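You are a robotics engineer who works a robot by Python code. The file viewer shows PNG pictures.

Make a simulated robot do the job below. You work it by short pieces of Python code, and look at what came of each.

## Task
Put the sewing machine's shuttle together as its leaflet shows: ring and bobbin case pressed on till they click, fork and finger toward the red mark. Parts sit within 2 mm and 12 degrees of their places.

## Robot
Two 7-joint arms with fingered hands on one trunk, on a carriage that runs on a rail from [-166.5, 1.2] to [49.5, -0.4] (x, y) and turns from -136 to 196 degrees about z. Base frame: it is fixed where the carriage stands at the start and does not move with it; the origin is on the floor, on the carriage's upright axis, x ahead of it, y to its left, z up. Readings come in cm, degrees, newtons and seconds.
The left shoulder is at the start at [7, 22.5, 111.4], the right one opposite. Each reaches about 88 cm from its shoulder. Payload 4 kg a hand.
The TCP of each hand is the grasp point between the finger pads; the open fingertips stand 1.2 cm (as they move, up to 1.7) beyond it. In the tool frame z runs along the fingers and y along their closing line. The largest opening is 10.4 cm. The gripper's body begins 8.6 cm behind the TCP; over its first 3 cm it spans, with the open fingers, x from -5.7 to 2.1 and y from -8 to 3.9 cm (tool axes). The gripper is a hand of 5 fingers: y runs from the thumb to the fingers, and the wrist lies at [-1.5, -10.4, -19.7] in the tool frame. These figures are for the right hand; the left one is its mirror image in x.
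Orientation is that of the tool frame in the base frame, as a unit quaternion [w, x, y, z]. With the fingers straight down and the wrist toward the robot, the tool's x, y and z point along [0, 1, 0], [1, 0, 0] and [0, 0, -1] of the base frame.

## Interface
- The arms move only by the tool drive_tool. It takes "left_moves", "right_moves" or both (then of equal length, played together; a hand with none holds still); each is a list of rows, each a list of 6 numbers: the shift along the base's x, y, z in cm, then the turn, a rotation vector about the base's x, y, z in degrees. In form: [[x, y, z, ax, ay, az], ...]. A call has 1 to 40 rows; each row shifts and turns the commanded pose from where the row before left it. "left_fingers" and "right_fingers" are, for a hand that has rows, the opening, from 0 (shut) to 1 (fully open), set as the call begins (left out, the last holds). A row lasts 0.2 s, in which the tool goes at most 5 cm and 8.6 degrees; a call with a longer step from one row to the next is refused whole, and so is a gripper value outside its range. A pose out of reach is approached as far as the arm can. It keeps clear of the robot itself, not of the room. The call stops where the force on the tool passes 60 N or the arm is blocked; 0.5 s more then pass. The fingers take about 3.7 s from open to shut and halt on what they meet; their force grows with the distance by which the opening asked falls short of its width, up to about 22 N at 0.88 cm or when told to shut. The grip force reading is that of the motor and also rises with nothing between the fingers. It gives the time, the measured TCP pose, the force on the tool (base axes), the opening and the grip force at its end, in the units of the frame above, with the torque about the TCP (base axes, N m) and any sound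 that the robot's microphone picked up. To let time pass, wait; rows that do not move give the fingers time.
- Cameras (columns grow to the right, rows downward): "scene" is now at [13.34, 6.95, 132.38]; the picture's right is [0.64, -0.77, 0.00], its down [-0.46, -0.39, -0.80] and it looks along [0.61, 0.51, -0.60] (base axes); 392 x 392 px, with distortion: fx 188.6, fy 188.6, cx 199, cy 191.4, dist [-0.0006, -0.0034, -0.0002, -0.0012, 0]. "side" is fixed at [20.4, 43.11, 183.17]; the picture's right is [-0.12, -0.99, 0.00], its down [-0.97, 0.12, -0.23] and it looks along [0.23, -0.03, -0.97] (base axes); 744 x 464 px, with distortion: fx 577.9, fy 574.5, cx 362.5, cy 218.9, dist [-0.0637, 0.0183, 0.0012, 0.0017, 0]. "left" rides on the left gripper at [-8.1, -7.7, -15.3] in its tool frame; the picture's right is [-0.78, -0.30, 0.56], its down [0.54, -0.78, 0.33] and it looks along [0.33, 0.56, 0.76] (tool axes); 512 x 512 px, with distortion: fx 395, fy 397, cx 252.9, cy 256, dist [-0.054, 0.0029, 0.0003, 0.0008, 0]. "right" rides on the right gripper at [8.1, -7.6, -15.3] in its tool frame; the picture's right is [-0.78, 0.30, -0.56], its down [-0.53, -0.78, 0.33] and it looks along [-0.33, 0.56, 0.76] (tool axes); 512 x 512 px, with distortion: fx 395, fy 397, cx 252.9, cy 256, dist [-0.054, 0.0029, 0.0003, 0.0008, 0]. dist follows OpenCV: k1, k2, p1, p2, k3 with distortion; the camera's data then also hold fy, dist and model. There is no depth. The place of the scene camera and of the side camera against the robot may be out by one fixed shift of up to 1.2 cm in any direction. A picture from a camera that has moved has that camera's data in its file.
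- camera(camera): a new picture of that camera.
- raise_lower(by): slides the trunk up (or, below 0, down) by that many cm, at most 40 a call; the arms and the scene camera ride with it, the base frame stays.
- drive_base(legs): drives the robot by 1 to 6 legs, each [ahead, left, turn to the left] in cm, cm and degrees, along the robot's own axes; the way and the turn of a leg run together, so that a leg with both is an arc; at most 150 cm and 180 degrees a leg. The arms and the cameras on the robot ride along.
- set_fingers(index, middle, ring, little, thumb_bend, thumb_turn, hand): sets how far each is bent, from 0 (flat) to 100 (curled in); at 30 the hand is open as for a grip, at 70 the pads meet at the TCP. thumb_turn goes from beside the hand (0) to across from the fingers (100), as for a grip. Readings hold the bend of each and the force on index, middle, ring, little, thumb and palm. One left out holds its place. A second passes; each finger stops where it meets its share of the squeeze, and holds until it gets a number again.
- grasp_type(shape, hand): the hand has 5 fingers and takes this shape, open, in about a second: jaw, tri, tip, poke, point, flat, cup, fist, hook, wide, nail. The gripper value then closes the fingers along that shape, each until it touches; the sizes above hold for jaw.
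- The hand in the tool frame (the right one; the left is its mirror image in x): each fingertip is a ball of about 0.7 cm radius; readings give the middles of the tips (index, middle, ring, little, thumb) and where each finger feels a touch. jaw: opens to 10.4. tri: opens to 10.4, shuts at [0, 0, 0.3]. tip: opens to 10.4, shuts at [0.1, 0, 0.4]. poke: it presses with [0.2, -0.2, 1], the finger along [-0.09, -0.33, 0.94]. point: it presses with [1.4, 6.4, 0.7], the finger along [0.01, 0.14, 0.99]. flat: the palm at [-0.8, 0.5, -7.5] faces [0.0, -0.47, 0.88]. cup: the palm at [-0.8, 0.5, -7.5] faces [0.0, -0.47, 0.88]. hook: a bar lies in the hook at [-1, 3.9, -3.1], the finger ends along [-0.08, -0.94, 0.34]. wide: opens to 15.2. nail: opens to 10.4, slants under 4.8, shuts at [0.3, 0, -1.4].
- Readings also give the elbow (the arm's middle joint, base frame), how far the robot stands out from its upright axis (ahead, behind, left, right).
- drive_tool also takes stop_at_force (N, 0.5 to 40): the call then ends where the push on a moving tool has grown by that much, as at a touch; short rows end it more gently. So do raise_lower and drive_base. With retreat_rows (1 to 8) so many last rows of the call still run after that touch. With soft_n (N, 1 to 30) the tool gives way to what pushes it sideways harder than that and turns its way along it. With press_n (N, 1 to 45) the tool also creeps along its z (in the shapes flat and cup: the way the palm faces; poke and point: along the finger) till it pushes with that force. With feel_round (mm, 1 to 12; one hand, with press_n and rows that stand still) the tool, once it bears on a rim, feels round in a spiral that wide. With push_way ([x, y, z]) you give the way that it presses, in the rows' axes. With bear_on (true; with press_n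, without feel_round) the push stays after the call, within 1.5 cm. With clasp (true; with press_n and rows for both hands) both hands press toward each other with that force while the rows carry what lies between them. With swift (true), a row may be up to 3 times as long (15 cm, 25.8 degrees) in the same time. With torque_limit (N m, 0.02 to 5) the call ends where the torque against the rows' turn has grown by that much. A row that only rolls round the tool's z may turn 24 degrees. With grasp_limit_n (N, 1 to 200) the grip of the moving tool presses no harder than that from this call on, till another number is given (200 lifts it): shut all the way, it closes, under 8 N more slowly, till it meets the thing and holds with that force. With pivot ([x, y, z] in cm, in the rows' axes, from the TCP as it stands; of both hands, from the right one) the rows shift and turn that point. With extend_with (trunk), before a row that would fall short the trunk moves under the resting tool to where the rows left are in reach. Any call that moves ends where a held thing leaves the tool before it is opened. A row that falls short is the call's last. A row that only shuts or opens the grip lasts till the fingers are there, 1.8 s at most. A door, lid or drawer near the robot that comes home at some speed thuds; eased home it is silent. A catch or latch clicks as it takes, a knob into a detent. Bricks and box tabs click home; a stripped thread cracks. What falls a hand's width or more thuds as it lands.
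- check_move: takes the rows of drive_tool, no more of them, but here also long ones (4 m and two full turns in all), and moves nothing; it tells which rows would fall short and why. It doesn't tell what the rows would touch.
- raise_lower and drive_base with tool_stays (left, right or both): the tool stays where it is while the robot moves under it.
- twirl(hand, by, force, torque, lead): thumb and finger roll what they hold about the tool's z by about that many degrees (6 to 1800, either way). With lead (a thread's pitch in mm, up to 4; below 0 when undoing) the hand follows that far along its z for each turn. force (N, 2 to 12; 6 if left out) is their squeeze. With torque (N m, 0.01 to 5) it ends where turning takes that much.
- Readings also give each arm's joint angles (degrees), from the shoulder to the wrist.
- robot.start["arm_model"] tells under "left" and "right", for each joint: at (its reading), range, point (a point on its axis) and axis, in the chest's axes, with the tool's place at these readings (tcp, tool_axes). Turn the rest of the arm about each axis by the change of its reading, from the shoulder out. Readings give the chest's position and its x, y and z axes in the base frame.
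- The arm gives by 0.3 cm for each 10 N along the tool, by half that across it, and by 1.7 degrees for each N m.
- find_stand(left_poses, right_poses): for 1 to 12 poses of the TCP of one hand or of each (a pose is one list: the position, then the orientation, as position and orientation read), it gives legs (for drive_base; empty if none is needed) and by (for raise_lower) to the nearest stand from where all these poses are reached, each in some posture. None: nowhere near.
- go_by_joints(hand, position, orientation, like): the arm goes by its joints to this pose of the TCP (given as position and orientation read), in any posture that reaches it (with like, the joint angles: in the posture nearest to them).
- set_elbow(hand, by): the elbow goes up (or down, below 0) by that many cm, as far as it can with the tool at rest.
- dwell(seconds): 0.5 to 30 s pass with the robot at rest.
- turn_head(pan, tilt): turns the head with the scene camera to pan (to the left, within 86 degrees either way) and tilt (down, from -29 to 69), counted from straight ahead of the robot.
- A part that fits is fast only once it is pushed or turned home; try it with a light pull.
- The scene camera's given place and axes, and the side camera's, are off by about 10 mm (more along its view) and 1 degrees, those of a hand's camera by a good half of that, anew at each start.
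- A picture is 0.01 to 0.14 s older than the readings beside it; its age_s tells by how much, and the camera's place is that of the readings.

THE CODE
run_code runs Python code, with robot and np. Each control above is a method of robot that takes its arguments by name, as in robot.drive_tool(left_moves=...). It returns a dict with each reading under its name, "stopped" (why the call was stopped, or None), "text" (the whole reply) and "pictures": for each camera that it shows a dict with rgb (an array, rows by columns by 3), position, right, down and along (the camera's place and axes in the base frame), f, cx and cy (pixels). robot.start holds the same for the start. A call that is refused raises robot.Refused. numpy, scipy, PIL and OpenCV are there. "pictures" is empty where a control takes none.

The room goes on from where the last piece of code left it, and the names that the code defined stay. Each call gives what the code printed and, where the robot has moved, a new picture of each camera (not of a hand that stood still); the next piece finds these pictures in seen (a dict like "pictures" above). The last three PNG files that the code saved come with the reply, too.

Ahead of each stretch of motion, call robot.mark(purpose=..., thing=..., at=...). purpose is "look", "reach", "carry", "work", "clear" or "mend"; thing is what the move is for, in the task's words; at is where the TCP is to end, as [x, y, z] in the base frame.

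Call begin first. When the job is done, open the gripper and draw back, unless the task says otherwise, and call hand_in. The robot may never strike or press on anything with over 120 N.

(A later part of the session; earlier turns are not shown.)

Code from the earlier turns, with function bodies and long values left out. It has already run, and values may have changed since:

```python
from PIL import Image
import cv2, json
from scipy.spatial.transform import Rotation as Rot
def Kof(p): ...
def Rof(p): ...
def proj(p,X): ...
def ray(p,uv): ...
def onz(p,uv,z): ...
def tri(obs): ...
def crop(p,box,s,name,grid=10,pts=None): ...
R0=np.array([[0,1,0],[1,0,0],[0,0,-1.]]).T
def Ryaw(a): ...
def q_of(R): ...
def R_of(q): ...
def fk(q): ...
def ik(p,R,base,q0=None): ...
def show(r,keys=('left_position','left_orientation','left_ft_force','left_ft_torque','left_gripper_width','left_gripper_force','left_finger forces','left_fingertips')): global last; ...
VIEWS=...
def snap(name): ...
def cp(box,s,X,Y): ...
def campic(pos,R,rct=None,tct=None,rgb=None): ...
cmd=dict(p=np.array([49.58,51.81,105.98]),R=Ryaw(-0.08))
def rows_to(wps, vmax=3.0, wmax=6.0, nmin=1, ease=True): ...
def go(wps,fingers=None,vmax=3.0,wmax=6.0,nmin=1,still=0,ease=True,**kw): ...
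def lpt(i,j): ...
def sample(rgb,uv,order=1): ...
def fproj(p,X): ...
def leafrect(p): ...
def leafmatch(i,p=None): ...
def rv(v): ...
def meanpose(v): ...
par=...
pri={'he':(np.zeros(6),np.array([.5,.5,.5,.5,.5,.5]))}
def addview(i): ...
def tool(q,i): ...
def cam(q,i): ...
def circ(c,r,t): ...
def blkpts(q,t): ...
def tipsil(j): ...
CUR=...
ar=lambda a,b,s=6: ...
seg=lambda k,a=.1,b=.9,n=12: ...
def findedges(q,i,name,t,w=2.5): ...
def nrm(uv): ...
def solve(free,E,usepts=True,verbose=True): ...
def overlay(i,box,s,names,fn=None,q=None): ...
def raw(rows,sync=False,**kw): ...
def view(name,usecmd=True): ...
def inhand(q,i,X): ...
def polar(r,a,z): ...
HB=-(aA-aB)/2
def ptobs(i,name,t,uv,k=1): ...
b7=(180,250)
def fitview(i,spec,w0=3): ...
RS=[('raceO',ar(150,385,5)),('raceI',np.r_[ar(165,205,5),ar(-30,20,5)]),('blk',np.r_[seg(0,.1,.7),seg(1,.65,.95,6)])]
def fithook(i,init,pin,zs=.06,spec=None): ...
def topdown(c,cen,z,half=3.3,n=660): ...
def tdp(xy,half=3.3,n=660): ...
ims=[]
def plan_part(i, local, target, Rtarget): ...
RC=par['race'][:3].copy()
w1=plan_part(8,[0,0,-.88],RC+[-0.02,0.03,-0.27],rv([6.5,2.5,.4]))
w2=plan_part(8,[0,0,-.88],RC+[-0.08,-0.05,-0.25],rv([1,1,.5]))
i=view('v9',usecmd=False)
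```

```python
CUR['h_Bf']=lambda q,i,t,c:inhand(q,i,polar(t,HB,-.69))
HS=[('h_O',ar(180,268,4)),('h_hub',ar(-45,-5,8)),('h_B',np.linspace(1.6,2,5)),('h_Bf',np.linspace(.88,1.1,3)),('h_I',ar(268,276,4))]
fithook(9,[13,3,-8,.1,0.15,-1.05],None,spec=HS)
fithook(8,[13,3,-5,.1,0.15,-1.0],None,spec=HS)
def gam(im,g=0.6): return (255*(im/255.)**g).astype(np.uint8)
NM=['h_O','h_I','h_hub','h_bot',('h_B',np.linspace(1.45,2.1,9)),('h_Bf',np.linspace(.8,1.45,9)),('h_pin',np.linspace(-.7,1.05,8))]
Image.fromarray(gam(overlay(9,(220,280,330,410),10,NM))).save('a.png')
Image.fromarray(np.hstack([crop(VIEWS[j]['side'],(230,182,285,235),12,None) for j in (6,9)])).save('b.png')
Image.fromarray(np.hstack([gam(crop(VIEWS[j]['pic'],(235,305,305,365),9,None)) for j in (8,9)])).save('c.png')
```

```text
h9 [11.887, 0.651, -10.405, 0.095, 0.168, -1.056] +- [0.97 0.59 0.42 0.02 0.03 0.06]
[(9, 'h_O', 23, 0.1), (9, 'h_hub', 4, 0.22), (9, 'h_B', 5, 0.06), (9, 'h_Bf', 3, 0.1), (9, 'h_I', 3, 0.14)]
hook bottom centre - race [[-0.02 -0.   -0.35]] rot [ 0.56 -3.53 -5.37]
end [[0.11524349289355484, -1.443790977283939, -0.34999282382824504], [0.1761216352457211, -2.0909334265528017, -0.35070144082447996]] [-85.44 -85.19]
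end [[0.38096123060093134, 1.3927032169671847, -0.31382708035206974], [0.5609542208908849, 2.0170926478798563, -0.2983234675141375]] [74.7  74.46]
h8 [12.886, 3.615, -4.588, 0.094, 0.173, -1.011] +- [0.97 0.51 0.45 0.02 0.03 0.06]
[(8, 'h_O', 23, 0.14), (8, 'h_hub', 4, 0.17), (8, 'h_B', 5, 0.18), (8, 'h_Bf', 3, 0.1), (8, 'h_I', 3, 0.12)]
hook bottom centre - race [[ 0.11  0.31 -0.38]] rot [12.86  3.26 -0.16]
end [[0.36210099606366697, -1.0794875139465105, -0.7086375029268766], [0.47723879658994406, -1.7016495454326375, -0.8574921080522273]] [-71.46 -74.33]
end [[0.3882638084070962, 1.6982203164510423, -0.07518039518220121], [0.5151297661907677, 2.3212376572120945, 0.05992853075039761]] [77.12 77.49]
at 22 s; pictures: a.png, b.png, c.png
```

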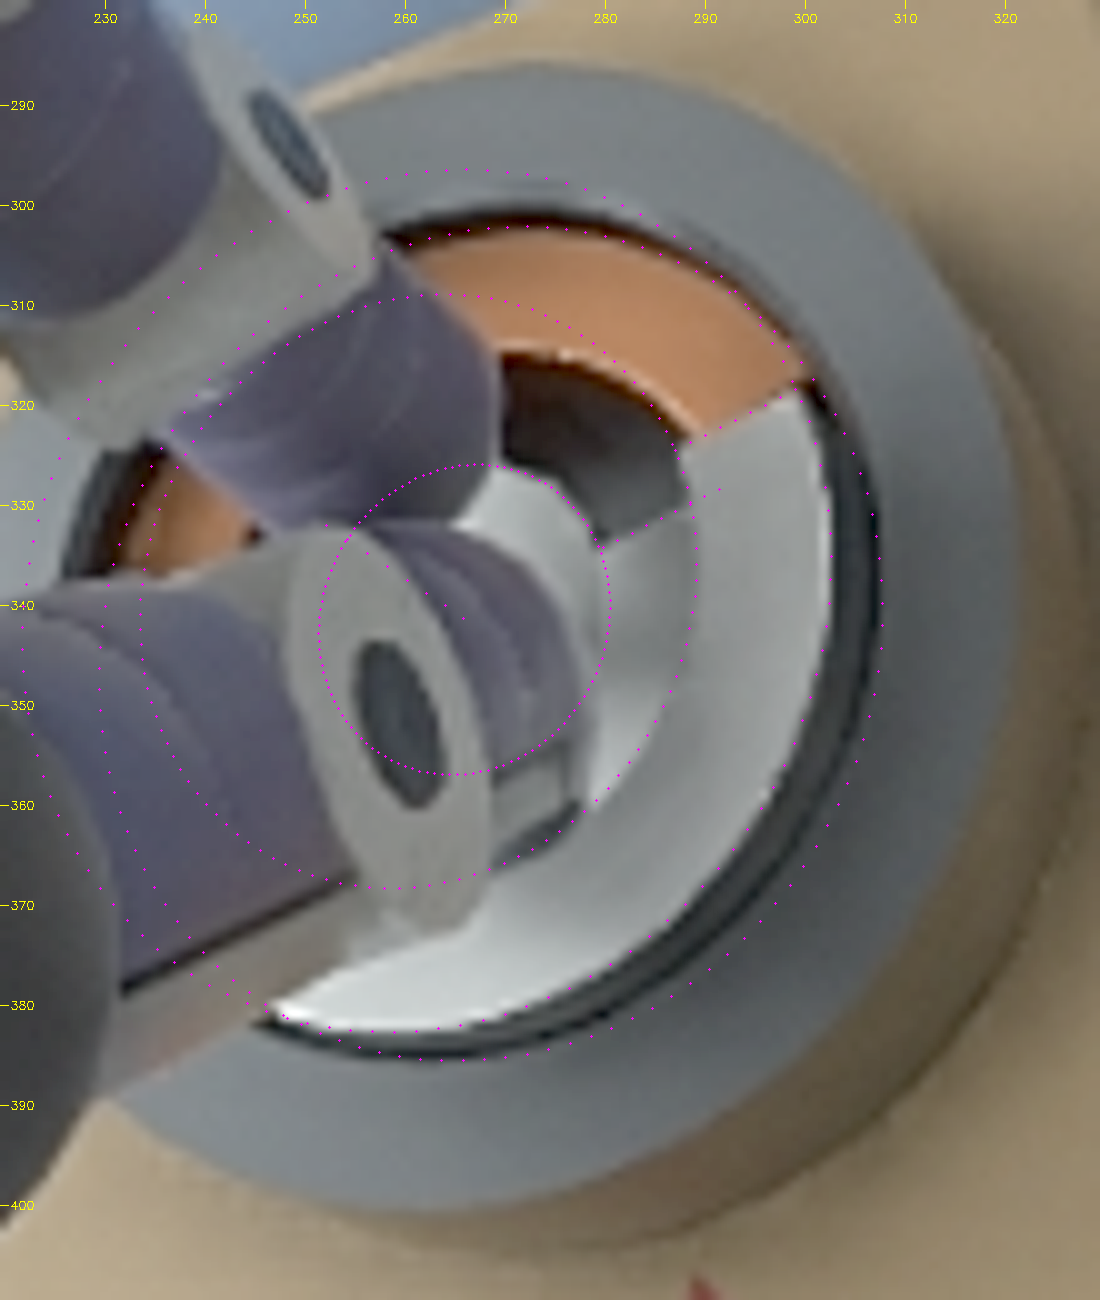

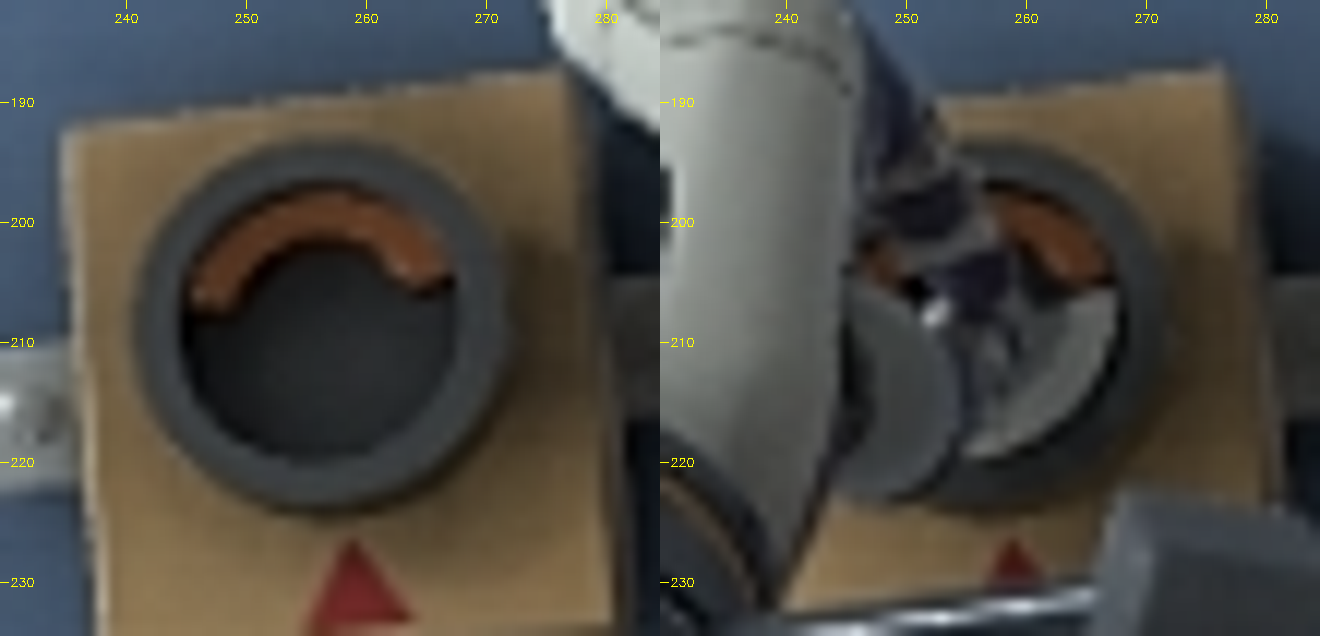

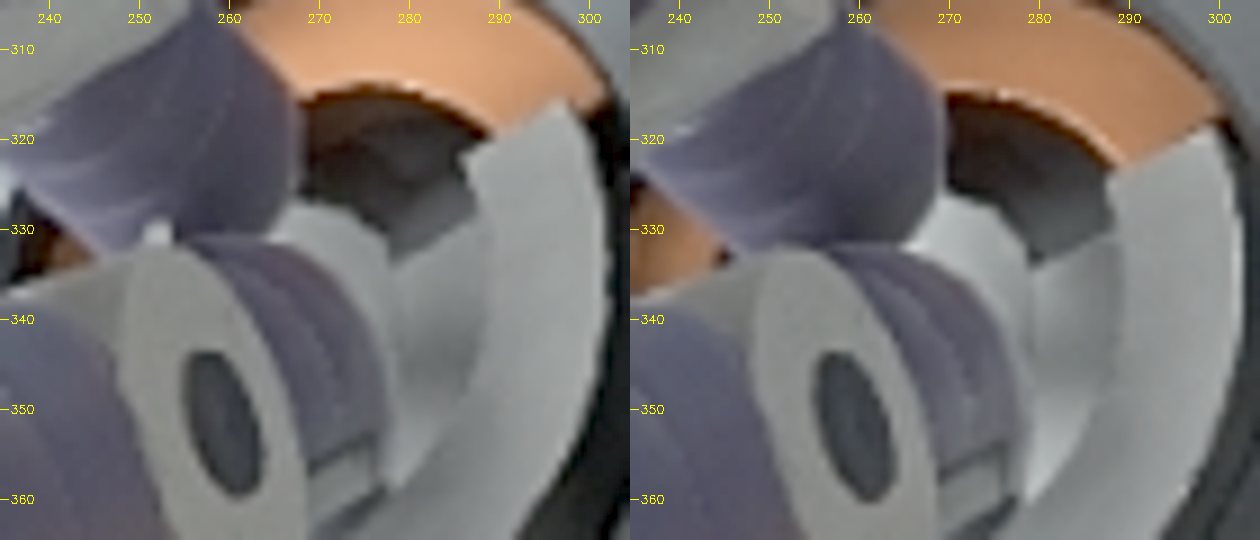

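```python
w1=plan_part(9,[0,0,-.88],RC+[-0.02,-0.02,-0.35],rv([.3,-2,-.9]))
print(w1[0]-cmd['p'])
rows=rows_to([w1],vmax=.2,wmax=2.5)+[[0,0,-0.07]]*17
r=raw(rows,stop_at_force=2.0)
i=view('v10',usecmd=False)
fitview(i,RS)
fithook(i,par['h9'],None,spec=HS)
Image.fromarray(gam(overlay(i,(220,280,330,410),10,NM))).save('a.png')
```

```text
[ 0.05 -0.02  0.  ]
clock: 24.9
left_position: [48.33, 59.7, 81.25]
left_orientation: [0.09, 0.644, 0.757, -0.058]
left_ft_force: [-0.1, -0.6, -0.8]
left_ft_torque: [-0.01, -0.03, 0.0]
left_gripper_width: 0.0
left_gripper_force: 3.6
left_shape: tip
left_bend: [65.0, 97.0, 99.0, 100.0, 70.0, 100.0]
left_finger forces: [5.2, 0.0, 0.1, 0.0, 4.8, 0.0]
left_fingertips: [[-0.01, 0.69, 0.58], [0.77, -0.4, -5.36], [2.48, -0.48, -6.06], [3.66, -0.68, -6.65], [-0.07, -0.76, 0.37]]
left_touch: [[0.0, 0.2, 0.54], -, -, -, [0.01, -0.19, 0.29]]
left_joint angles: [-37.9, 46.3, 56.5, 101.1, 79.8, -69.4, -14.0]
left_elbow: [9.09, 48.21, 93.27]
left joints allow a turn about the tool's z of: [160.0, -170.0]
robot x, y, heading: [14.85, -0.24, -0.2]
chest position: [14.93, -0.01, 111.45]
stopped in row 13 (left hand): the force on the tool changed by as much as was asked; the commanded pose now lies on the row's line, as far along as the tool got
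cmd [48.15 59.62 80.57] err [0.18 0.08 0.68] [-0.07 -0.06 -0.03] stopped stopped in row 13 (left hand): the force on the tool changed by as much as was asked; the commanded pose now lies on the row's line, as far along as the tool got
view 10 cam-derived tcp [48.11 59.44 81.15]
v10 [-0.039, -0.145, 0.062, -0.053, 0.088, -0.004] +- [0.11 0.1  0.1  0.01 0.01 0.02]
[(10, 'raceO', 32, 0.29), (10, 'raceI', 13, 0.75), (10, 'blk', 16, 0.19)]
tool [48.17 59.66 81.2 ] [-12.11  -2.72   9.34]
h10 [13.344, 1.492, -4.888, 0.105, 0.197, -1.06] +- [1.   0.57 0.46 0.02 0.03 0.06]
[(10, 'h_O', 23, 0.14), (10, 'h_hub', 3, 0.09), (10, 'h_B', 5, 0.08), (10, 'h_Bf', 3, 0.05), (10, 'h_I', 3, 0.15)]
hook bottom centre - race [[-0.06 -0.01 -0.9 ]] rot [ 1.21 -0.65  4.56]
end [[0.32401257980652076, -1.4131628108129775, -0.9228362887873516], [0.49571374163725324, -2.0399659185222063, -0.9345228277116178]] [-77.09 -76.34]
end [[0.09693944432078183, 1.4263096322119324, -0.8641231931726736], [0.16684920058894193, 2.072373481720767, -0.8494900685455349]] [86.11 85.4 ]
at 25 s; pictures: scene, left, side, a.png
```

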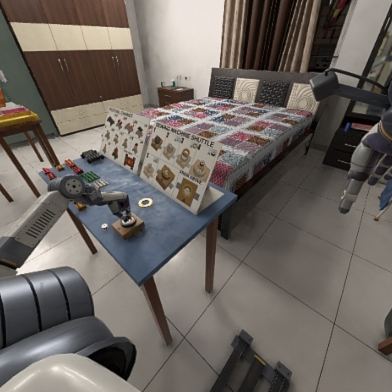

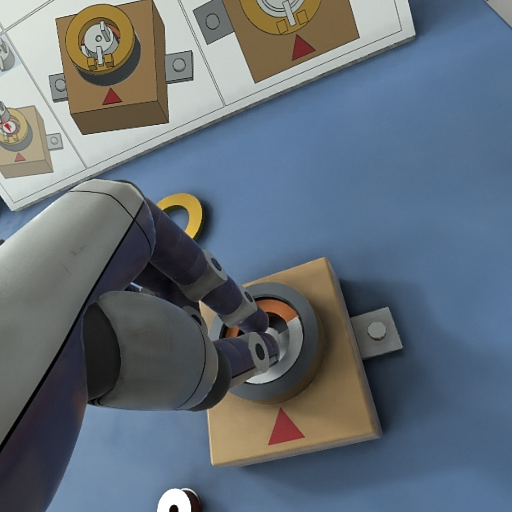

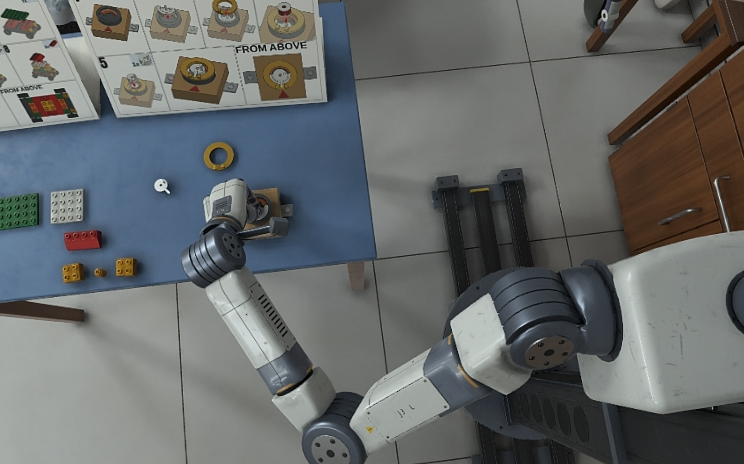

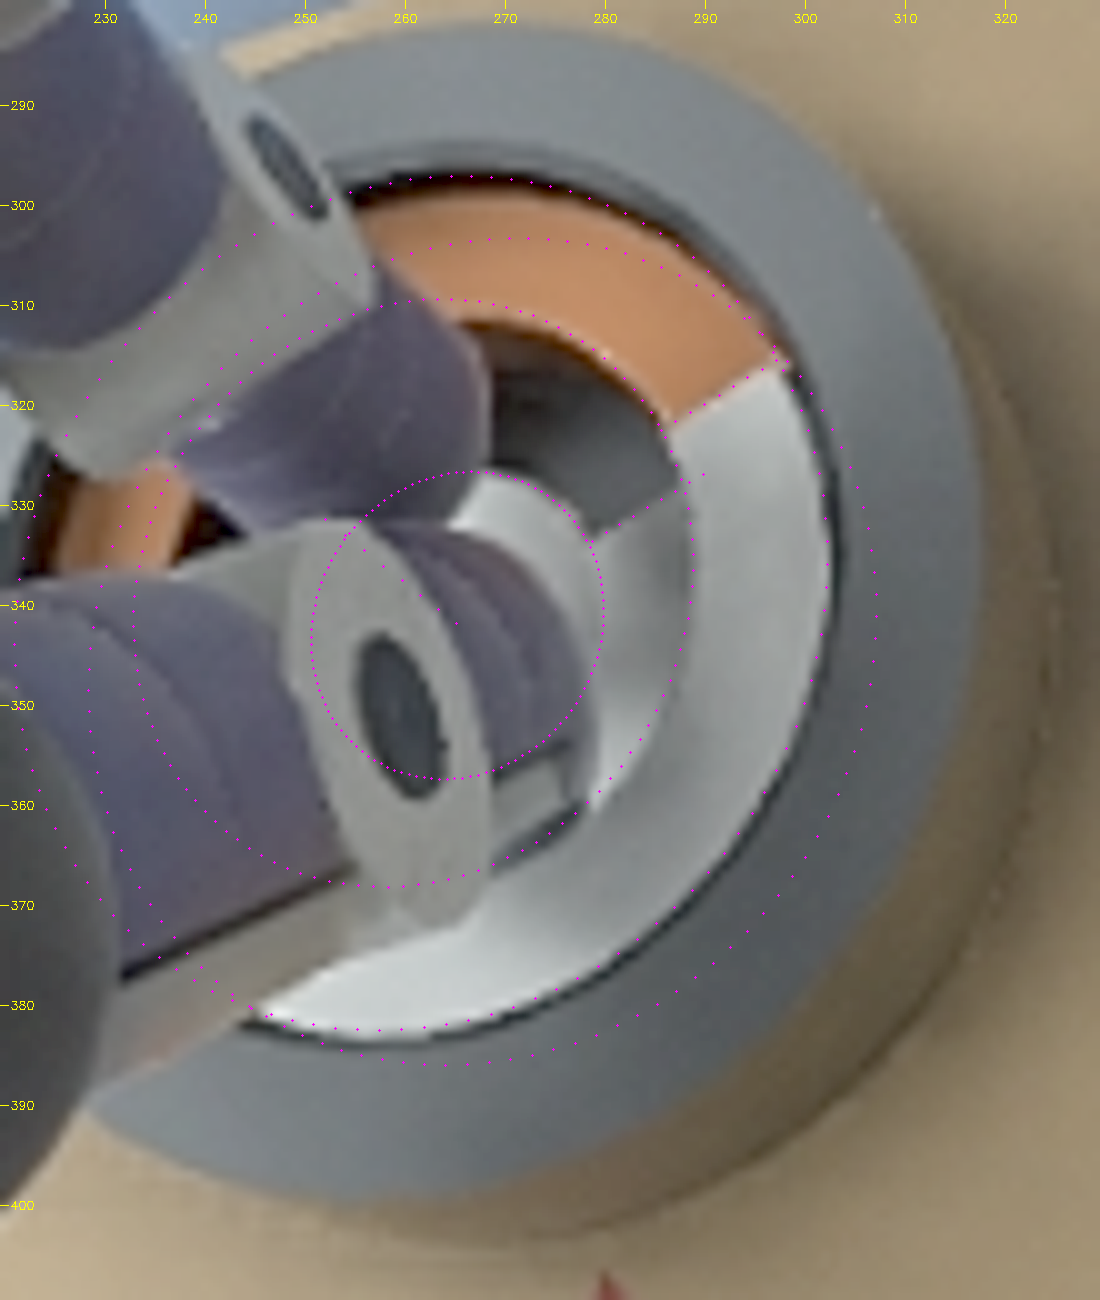

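```python
par['fl']=np.array([1.2]);par['drv']=np.array([.45,1.45,2.15])
CUR['floor']=lambda q,i,t,c:circ(q['race'][:3]-[0,0,q['fl'][0]],q['race'][4],t)
CUR['drvI']=lambda q,i,t,c:circ(q['race'][:3]-[0,0,q['drv'][0]],q['drv'][1],t)
CUR['drvO']=lambda q,i,t,c:circ(q['race'][:3]-[0,0,q['drv'][0]],q['drv'][2],t)
for it in range(2):
    solve(['fl','drv'],[findedges(par,2,'floor',ar(90,150,5),2.5),findedges(par,1,'floor',ar(90,140,5),1.5),findedges(par,1,'drvI',ar(-65,65,8),1.5),findedges(par,1,'drvO',ar(-40,65,8),1.2),findedges(par,8,'drvI',ar(-50,-10,8),1.5),findedges(par,8,'drvO',ar(-40,10,8),1.5),findedges(par,10,'drvI',ar(-60,-20,8),1.5)],False,it==1)
Image.fromarray(gam(overlay(2,(220,385,300,465),12,['floor','raceI']),.5)).save('a.png')
c=cam(par,7)
pts=np.vstack([fproj(c,RC+polar(np.linspace(1.45,2.15,8),-73.5,-d)) for d in (.45,1.0,1.2,1.4)])
Image.fromarray(gam(crop(c,(290,300,330,340),20,None,pts=pts),.5)).save('b.png')
```

```text
fl [1.351] +- [0.02]
drv [0.374, 1.436, 2.098] +- [0.03 0.01 0.01]
[(2, 'floor', 11, 0.24), (1, 'floor', 7, 0.26), (1, 'drvI', 17, 0.16), (1, 'drvO', 14, 0.12), (8, 'drvI', 6, 0.23), (8, 'drvO', 6, 0.07), (10, 'drvI', 6, 0.11)]
at 25 s; pictures: a.png, b.png
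```

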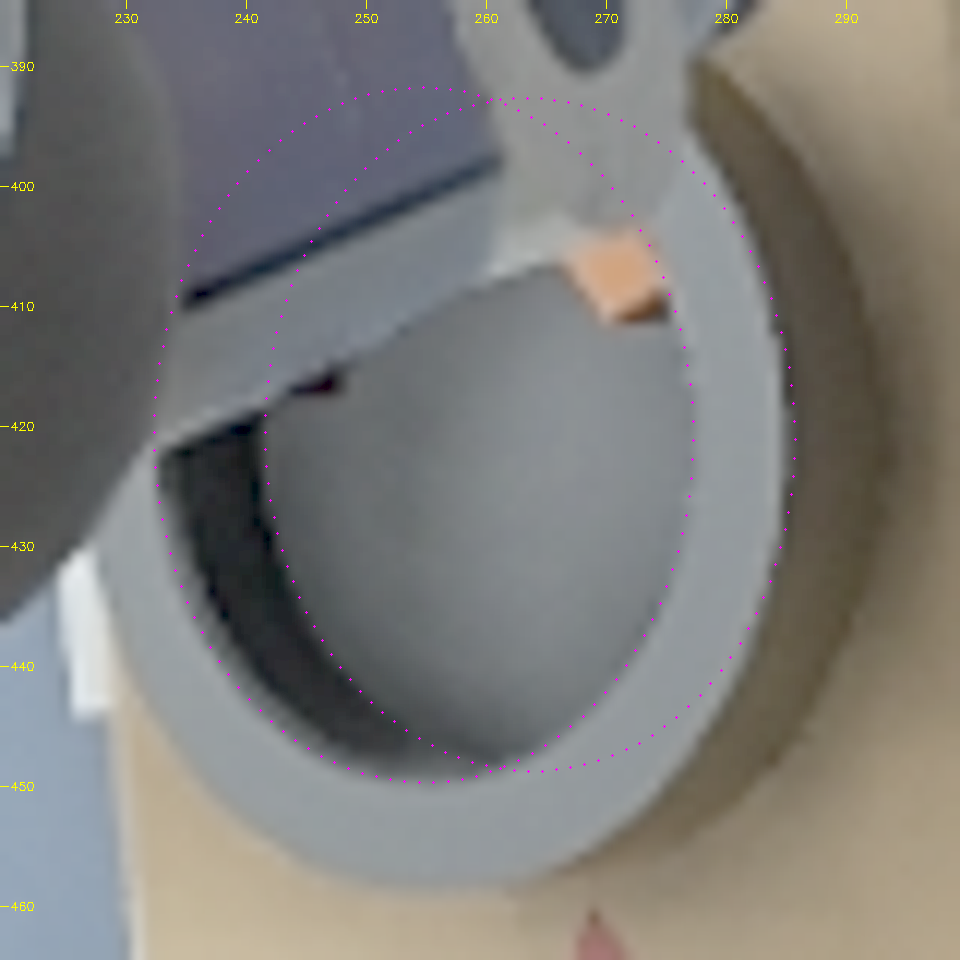

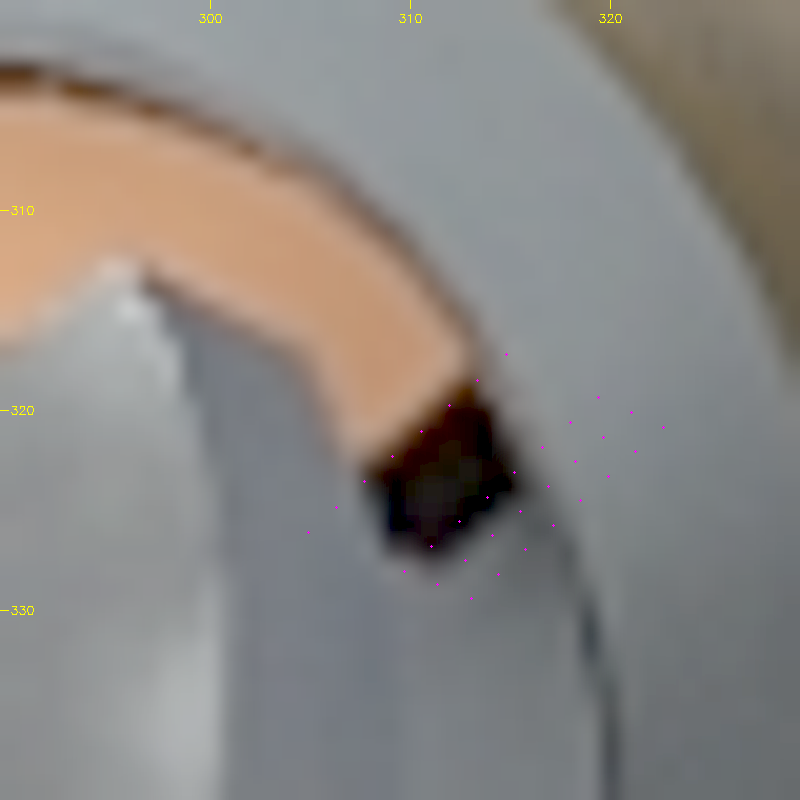

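```python
robot.mark(purpose='carry',thing='shuttle hook',at=[48.2,59.65,80.8])
cmd['p'][2]=81.2
r=raw([[0.03,0,0,0,0,-1.5],[0.02,0,-.04,0,0,-1.5]]+[[0,0,-0.08]]*4+[[0,0,0]]*3,stop_at_force=5.0)
i=view('v11',usecmd=False)
RS=[('raceO',ar(150,385,5)),('raceI',ar(165,205,5)),('blk',np.r_[seg(0,.1,.7),seg(1,.65,.95,6)])]
fitview(i,RS)
fithook(i,par['h10'],None,spec=[('h_O',ar(180,200,4)),('h_hub',ar(-45,-5,8)),('h_B',np.linspace(1.55,1.9,5)),('h_Bf',np.linspace(.88,1.1,3)),('h_I',ar(260,276,4))])
Image.fromarray(gam(overlay(i,(215,280,325,410),10,NM))).save('a.png')
```

```text
clock: 26.9
left_position: [48.25, 59.69, 81.01]
left_orientation: [0.09, 0.662, 0.742, -0.059]
left_ft_force: [0.3, 0.4, -0.5]
left_mean force: [-0.15, 0.15, -0.2]
left_ft_torque: [-0.02, 0.02, 0.0]
left_gripper_width: 0.0
left_gripper_force: 3.0
left_shape: tip
left_bend: [65.0, 97.0, 99.0, 100.0, 70.0, 100.0]
left_finger forces: [5.3, 0.0, 0.0, 0.0, 4.8, 0.0]
left_fingertips: [[-0.01, 0.69, 0.58], [0.77, -0.4, -5.36], [2.48, -0.48, -6.06], [3.66, -0.68, -6.65], [-0.07, -0.76, 0.37]]
left_touch: [[-0.01, 0.23, 0.48], -, -, -, [0.0, -0.17, 0.46]]
left_joint angles: [-37.5, 47.0, 56.0, 99.5, 81.7, -70.1, -17.4]
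left_elbow: [9.05, 48.33, 93.33]
left joints allow a turn about the tool's z of: [150.0, -170.0]
robot x, y, heading: [14.85, -0.24, -0.2]
chest position: [14.93, -0.01, 111.46]
cmd [48.2  59.62 80.84] err [0.05 0.07 0.17] [-0.08 -0.26  0.29] stopped None
view 11 cam-derived tcp [48.21 59.71 81.14]
v11 [-0.034, -0.087, 0.025, -0.023, -0.018, -0.006] +- [0.11 0.09 0.1  0.01 0.01 0.02]
[(11, 'raceO', 30, 0.31), (11, 'raceI', 9, 0.49), (11, 'blk', 16, 0.13)]
tool [48.21 59.68 81.07] [-12.08  -2.54   6.52]
h11 [12.999, 3.247, -3.233, 0.079, 0.171, -1.062] +- [1.32 0.59 0.52 0.02 0.03 0.06]
[(11, 'h_O', 6, 0.18), (11, 'h_hub', 4, 0.08), (11, 'h_B', 5, 0.15), (11, 'h_Bf', 3, 0.1), (11, 'h_I', 5, 0.15)]
hook bottom centre - race [[-0.07 -0.03 -1.02]] rot [0.8 1.1 3.2]
end [[0.28269404327009795, -1.4409147571691676, -1.0480519108306652], [0.43929181845927445, -2.0716638668037533, -1.0595713509638216]] [-78.9  -78.03]
end [[0.1238107681424978, 1.4034947640968127, -1.0067751453323837], [0.20918500620550873, 2.0478257846849104, -0.9997912078283804]] [84.96 84.17]
at 27 s; pictures: scene, side, a.png
```

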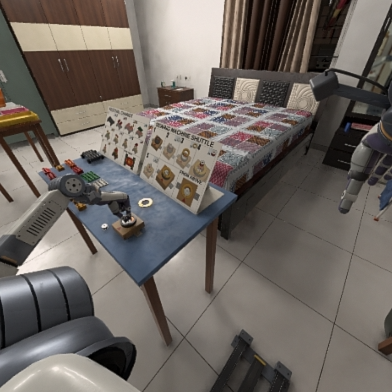

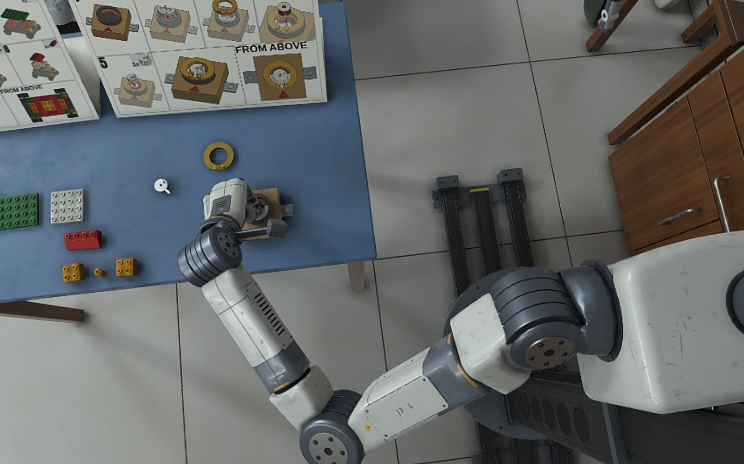

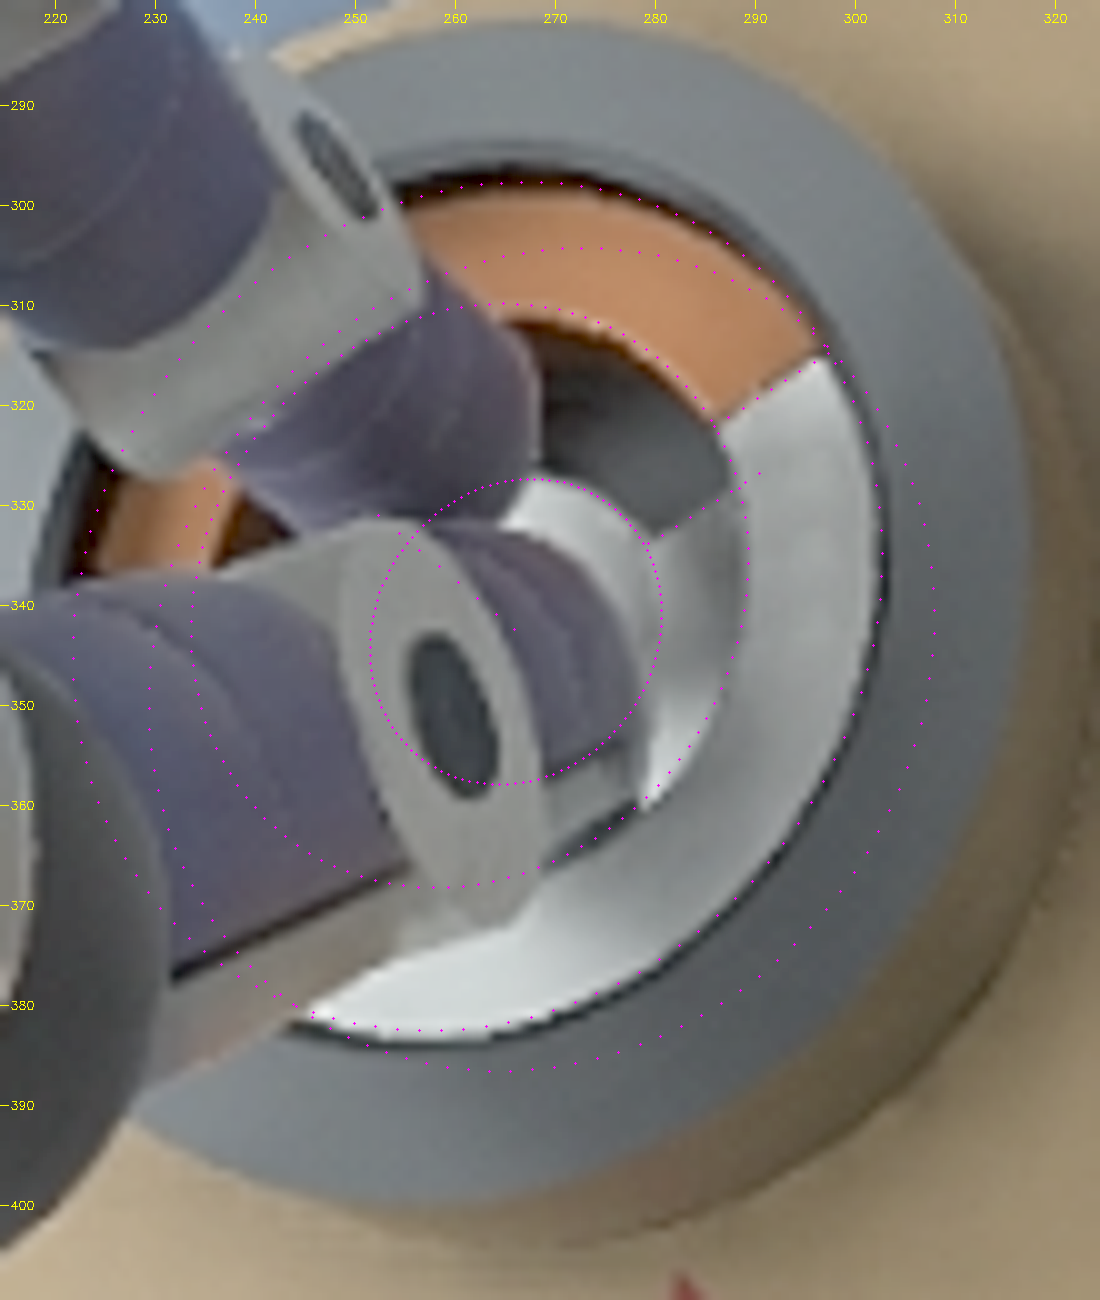

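```python
cmd['p'][2]=81.07
r=raw([[0.01,0,-0.075,0,0,-.4]]*4+[[0,0,0]]*3,stop_at_force=5.0)
i=view('v12',usecmd=False)
fitview(i,RS)
HS2=[('h_O',ar(180,200,4)),('h_hub',ar(-45,-5,8)),('h_B',np.linspace(1.55,1.9,5)),('h_Bf',np.linspace(.88,1.1,3)),('h_I',ar(260,276,4))]
fithook(i,par['h11'],None,spec=HS2)
Image.fromarray(gam(overlay(i,(215,280,325,410),10,NM))).save('a.png')
```

```text
clock: 28.8
left_position: [48.34, 59.61, 80.73]
left_orientation: [0.089, 0.674, 0.731, -0.06]
left_ft_force: [0.2, -0.3, 1.7]
left_mean force: [-0.17, -0.44, 3.02]
left_ft_torque: [-0.01, 0.0, 0.01]
left_gripper_width: 0.0
left_gripper_force: 6.1
left_shape: tip
left_bend: [68.0, 100.0, 100.0, 100.0, 70.0, 100.0]
left_finger forces: [7.3, 0.1, 0.0, 0.0, 7.9, 0.0]
left_fingertips: [[-0.11, 0.53, 0.52], [0.84, -0.18, -5.79], [2.51, -0.52, -6.52], [3.62, -0.59, -7.05], [-0.07, -0.76, 0.37]]
left_touch: [[0.02, 0.18, 0.36], -, -, -, [0.0, -0.18, 0.38]]
left_joint angles: [-37.1, 47.3, 55.5, 98.5, 82.8, -70.4, -19.8]
left_elbow: [9.48, 48.48, 93.22]
left joints allow a turn about the tool's z of: [150.0, -180.0]
robot x, y, heading: [14.85, -0.24, -0.2]
chest position: [14.86, -0.08, 111.6]
cmd [48.24 59.62 80.77] err [ 0.1  -0.01 -0.04] [-0.05 -0.29  0.02] stopped None
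view 12 cam-derived tcp [48.32 59.55 80.7 ]
v12 [0.026, -0.13, -0.006, -0.099, 0.07, 0.062] +- [0.11 0.1  0.11 0.01 0.01 0.02]
[(12, 'raceO', 26, 0.38), (12, 'raceI', 9, 0.5), (12, 'blk', 15, 0.41)]
tool [48.23 59.65 80.77] [-11.99  -2.46   4.74]
h12 [12.827, 4.699, -1.508, 0.145, 0.263, -1.059] +- [1.34 0.61 0.62 0.02 0.03 0.06]
[(12, 'h_O', 6, 0.16), (12, 'h_hub', 2, 0.08), (12, 'h_B', 5, 0.09), (12, 'h_Bf', 3, 0.12), (12, 'h_I', 5, 0.11)]
hook bottom centre - race [[-0.01  0.02 -1.33]] rot [0.67 2.59 2.99]
end [[0.33628981986429096, -1.383410248324786, -1.358378003093236], [0.49032677017706305, -2.0147471836743023, -1.3720268858982934]] [-76.34 -76.32]
end [[0.18848685433885493, 1.4616603933644257, -1.3217649134416831], [0.27626730286436896, 2.105699952565253, -1.3190010319201946]] [82.65 82.53]
at 29 s; pictures: scene, side, a.png
```

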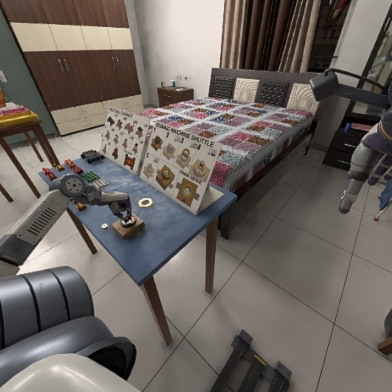

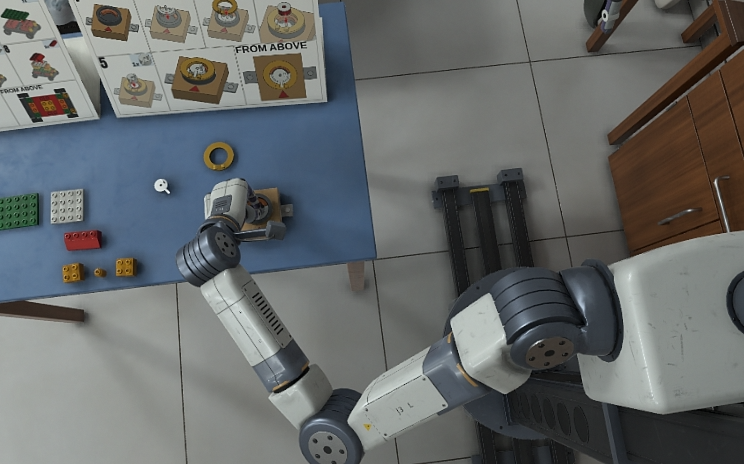

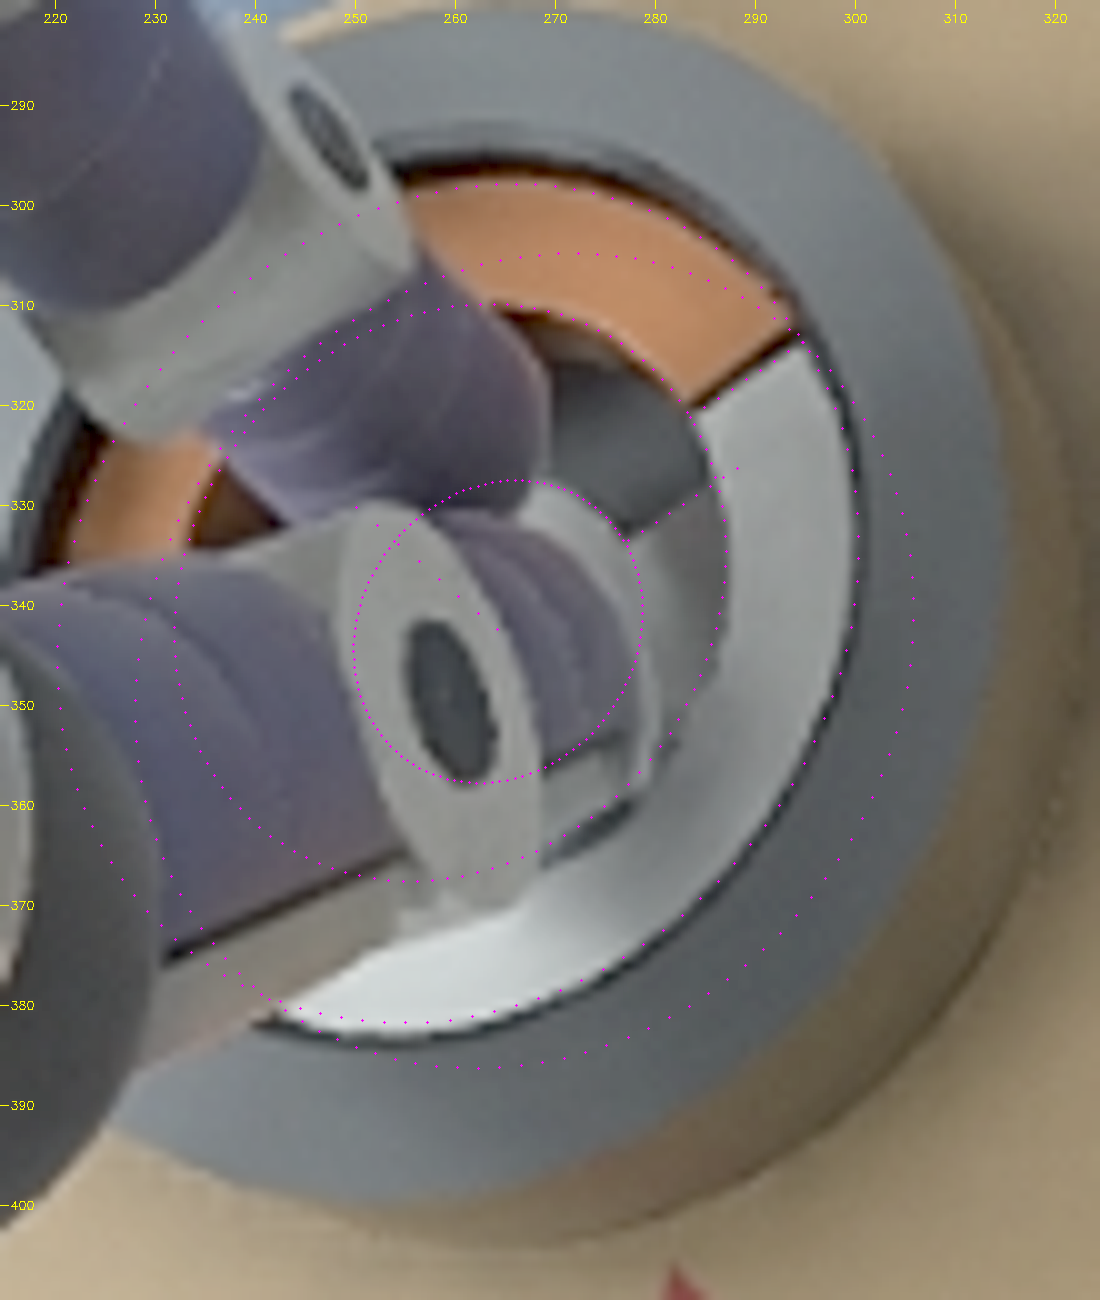

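```python
robot.mark(purpose='clear',thing='shuttle hook',at=[49,60.5,86])
r=raw([[0,0,0.03],[0,0,0.05],[0,0,0.05],[0,0,0.1]],left_fingers=0.09)
r=go([((48.24,59.65,82.5),cmd['R']),((49,60.5,86),Ryaw(2))],vmax=1.0,wmax=4)
i=view('v13')
fitview(i,RS)
crop(VIEWS[i]['pic'],(260,280,400,420),8,'a.png');
```

```text
clock: 31.4
left_position: [48.62, 59.75, 80.98]
left_orientation: [0.089, 0.673, 0.732, -0.059]
left_ft_force: [4.1, 2.4, 4.2]
left_ft_torque: [-0.03, 0.0, 0.02]
left_gripper_width: 0.91
left_gripper_force: 0.2
left_shape: tip
left_bend: [67.0, 93.0, 95.0, 96.0, 67.0, 100.0]
left_finger forces: [0.1, 0.0, 0.0, 0.0, 5.6, 0.1]
left_fingertips: [[-0.12, 1.08, 0.46], [0.81, -0.39, -4.63], [2.46, -0.68, -5.47], [3.72, -0.77, -6.19], [0.1, -1.12, 0.31]]
left_touch: [-, -, -, -, [-0.35, -1.61, 1.13]]
left_joint angles: [-36.9, 47.6, 55.5, 98.5, 82.8, -70.4, -19.5]
left_elbow: [10.06, 48.57, 93.35]
left joints allow a turn about the tool's z of: [150.0, -180.0]
robot x, y, heading: [14.85, -0.24, -0.2]
chest position: [14.91, -0.05, 111.59]
cmd [48.24 59.62 81.  ] err [ 0.38  0.13 -0.02] [ 0.03 -0.35  0.19] stopped None
clock: 33.1
left_position: [49.11, 60.49, 85.94]
left_orientation: [0.0, 0.696, 0.718, -0.001]
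left_ft_force: [0.1, -0.4, -0.1]
left_ft_torque: [-0.01, -0.03, -0.03]
left_gripper_width: 0.99
left_gripper_force: 0.1
left_shape: tip
left_bend: [66.0, 93.0, 95.0, 96.0, 66.0, 100.0]
left_finger forces: [0.0, 0.1, 0.0, 0.0, 0.1, 0.0]
left_fingertips: [[-0.12, 1.08, 0.46], [0.81, -0.39, -4.63], [2.46, -0.68, -5.47], [3.72, -0.77, -6.19], [-0.04, -1.31, 0.27]]
left_joint angles: [-39.9, 52.3, 60.2, 105.8, 75.5, -73.5, -16.0]
left_elbow: [10.1, 50.59, 95.96]
left joints allow a turn about the tool's z of: [160.0, -170.0]
robot x, y, heading: [14.85, -0.24, -0.2]
chest position: [14.89, -0.04, 111.6]
cmd [49.  60.5 86. ] err [ 0.11 -0.01 -0.06] [-0.08  0.08 -0.22] stopped None
view 13 cam-derived tcp [48.95 60.41 85.91]
v13 [-0.058, -0.051, 0.037, -0.019, 0.016, -0.041] +- [0.1  0.1  0.1  0.01 0.01 0.02]
[(13, 'raceO', 48, 0.22), (13, 'raceI', 9, 0.73), (13, 'blk', 18, 0.09)]
tool [49.   60.48 85.91] [-0.13 -0.02  1.97]
at 33 s; pictures: scene, left, side, a.png
```

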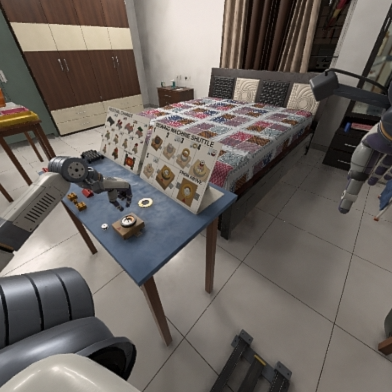

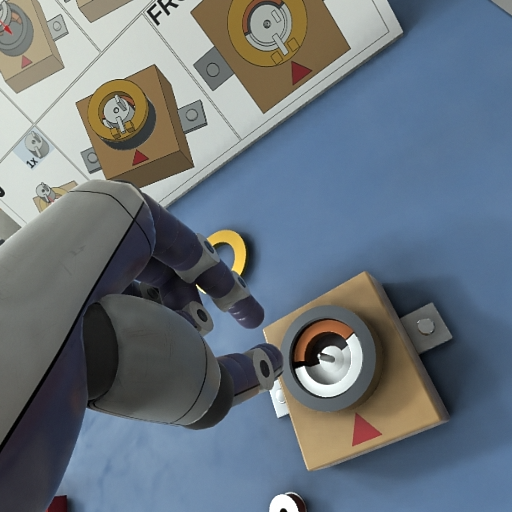

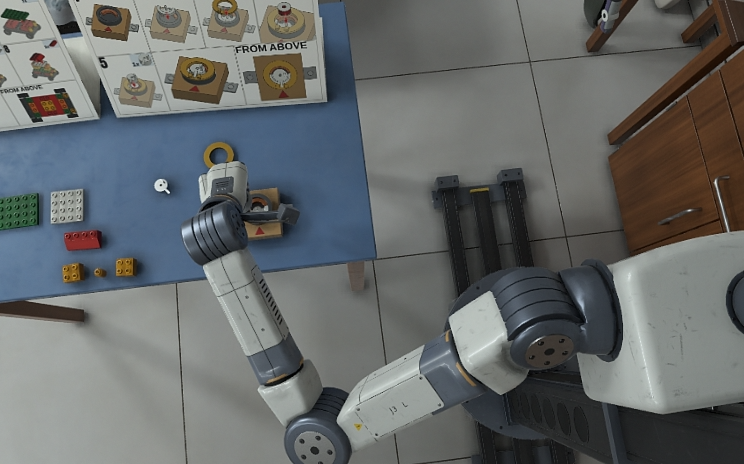

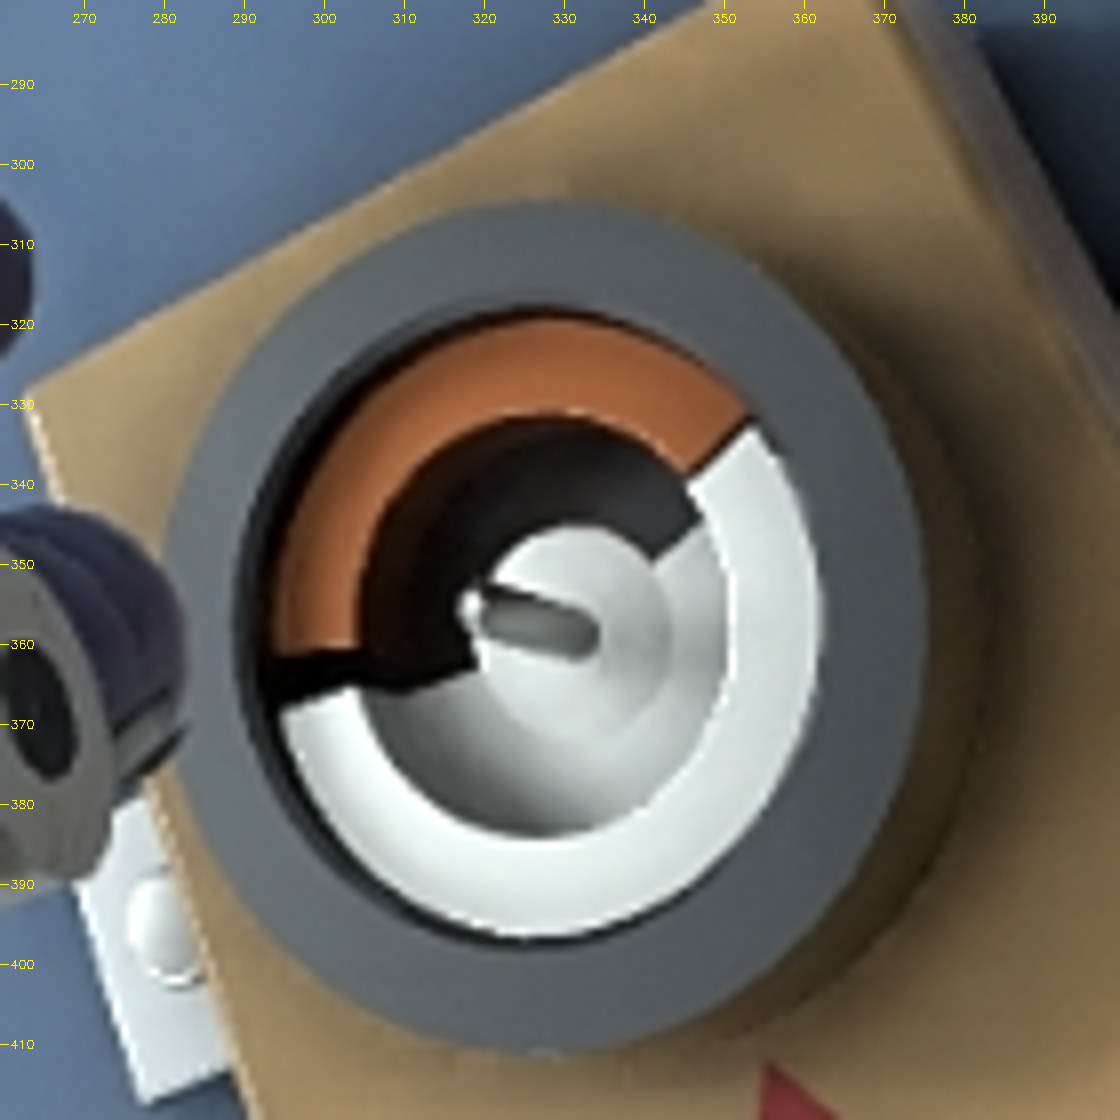

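```python
def placed(q,k,X): h=q[k];return np.asarray(X)@rv(h[:3]).T+h[3:]+q['race'][:3]
CUR['s_O']=lambda q,i,t,c:placed(q,'sh',circ([0,0,0],q['hook'][3],t))
CUR['s_I']=lambda q,i,t,c:placed(q,'sh',circ([0,0,0],q['hook'][4],t))
CUR['s_hub']=lambda q,i,t,c:placed(q,'sh',circ([0,0,-.69],q['hook'][5],t))
CUR['s_B']=lambda q,i,t,c:placed(q,'sh',polar(t,HB,0));CUR['s_A']=lambda q,i,t,c:placed(q,'sh',polar(t,-HB,0))
CUR['s_pin']=lambda q,i,t,c:placed(q,'sh',np.outer(t,[0,0,1]))
par['sh']=np.array([0,0,3,-.08,0,-.42]);pri['sh']=(par['sh'].copy(),np.array([5,5,9,.3,.3,.05]))
for it in range(2): solve(['sh'],[findedges(par,13,n,t,2) for n,t in [('s_O',ar(85,170)),('s_I',ar(90,200)),('s_hub',ar(-60,40,10)),('s_A',np.linspace(1.6,2,4)),('s_B',np.linspace(1.6,2,4))]],False,it==1)
ims=[]
for j in (0,1):
    im=topdown(cam(par,j),par['ring'],par['ring'][2]+.0)
    for a in (170,180): cv2.line(im,tdp([0,0]),tdp(polar(3.2,a,0)),(0,255,255),1)
    ims.append(im)
Image.fromarray(np.hstack(ims)).save('a.png')
for a,b in [((686,456),(419,708)),((762,402),(552,628))]:
    Xp,e=tri([(cam(par,0),cp((165,230),10,*a)),(cam(par,1),cp((235,320),14,*b))]);d=Xp-par['ring'][:3];print(d,np.hypot(*d[:2]),np.degrees(np.arctan2(d[1],d[0]))%360,e)
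crop(VIEWS[13]['pic'],(190,220,260,300),12,'b.png');
```

```text
sh [-0.167, -0.61, 3.725, -0.031, 0.071, -0.413] +- [0.98 0.58 0.44 0.01 0.02 0.05]
[(13, 's_O', 15, 0.23), (13, 's_I', 19, 0.14), (13, 's_hub', 11, 0.56), (13, 's_A', 4, 0.09), (13, 's_B', 4, 0.12)]
[-2.42  0.53  0.74] 2.479544600178252 167.72263911350353 [array([-0.4,  0.1]), array([ 0.4, -0.2])]
[-2.34 -0.92  0.62] 2.514189894162634 201.5848097935125 [array([-0.2,  0.1]), array([ 0.2, -0.1])]
at 33 s; pictures: a.png, b.png
```

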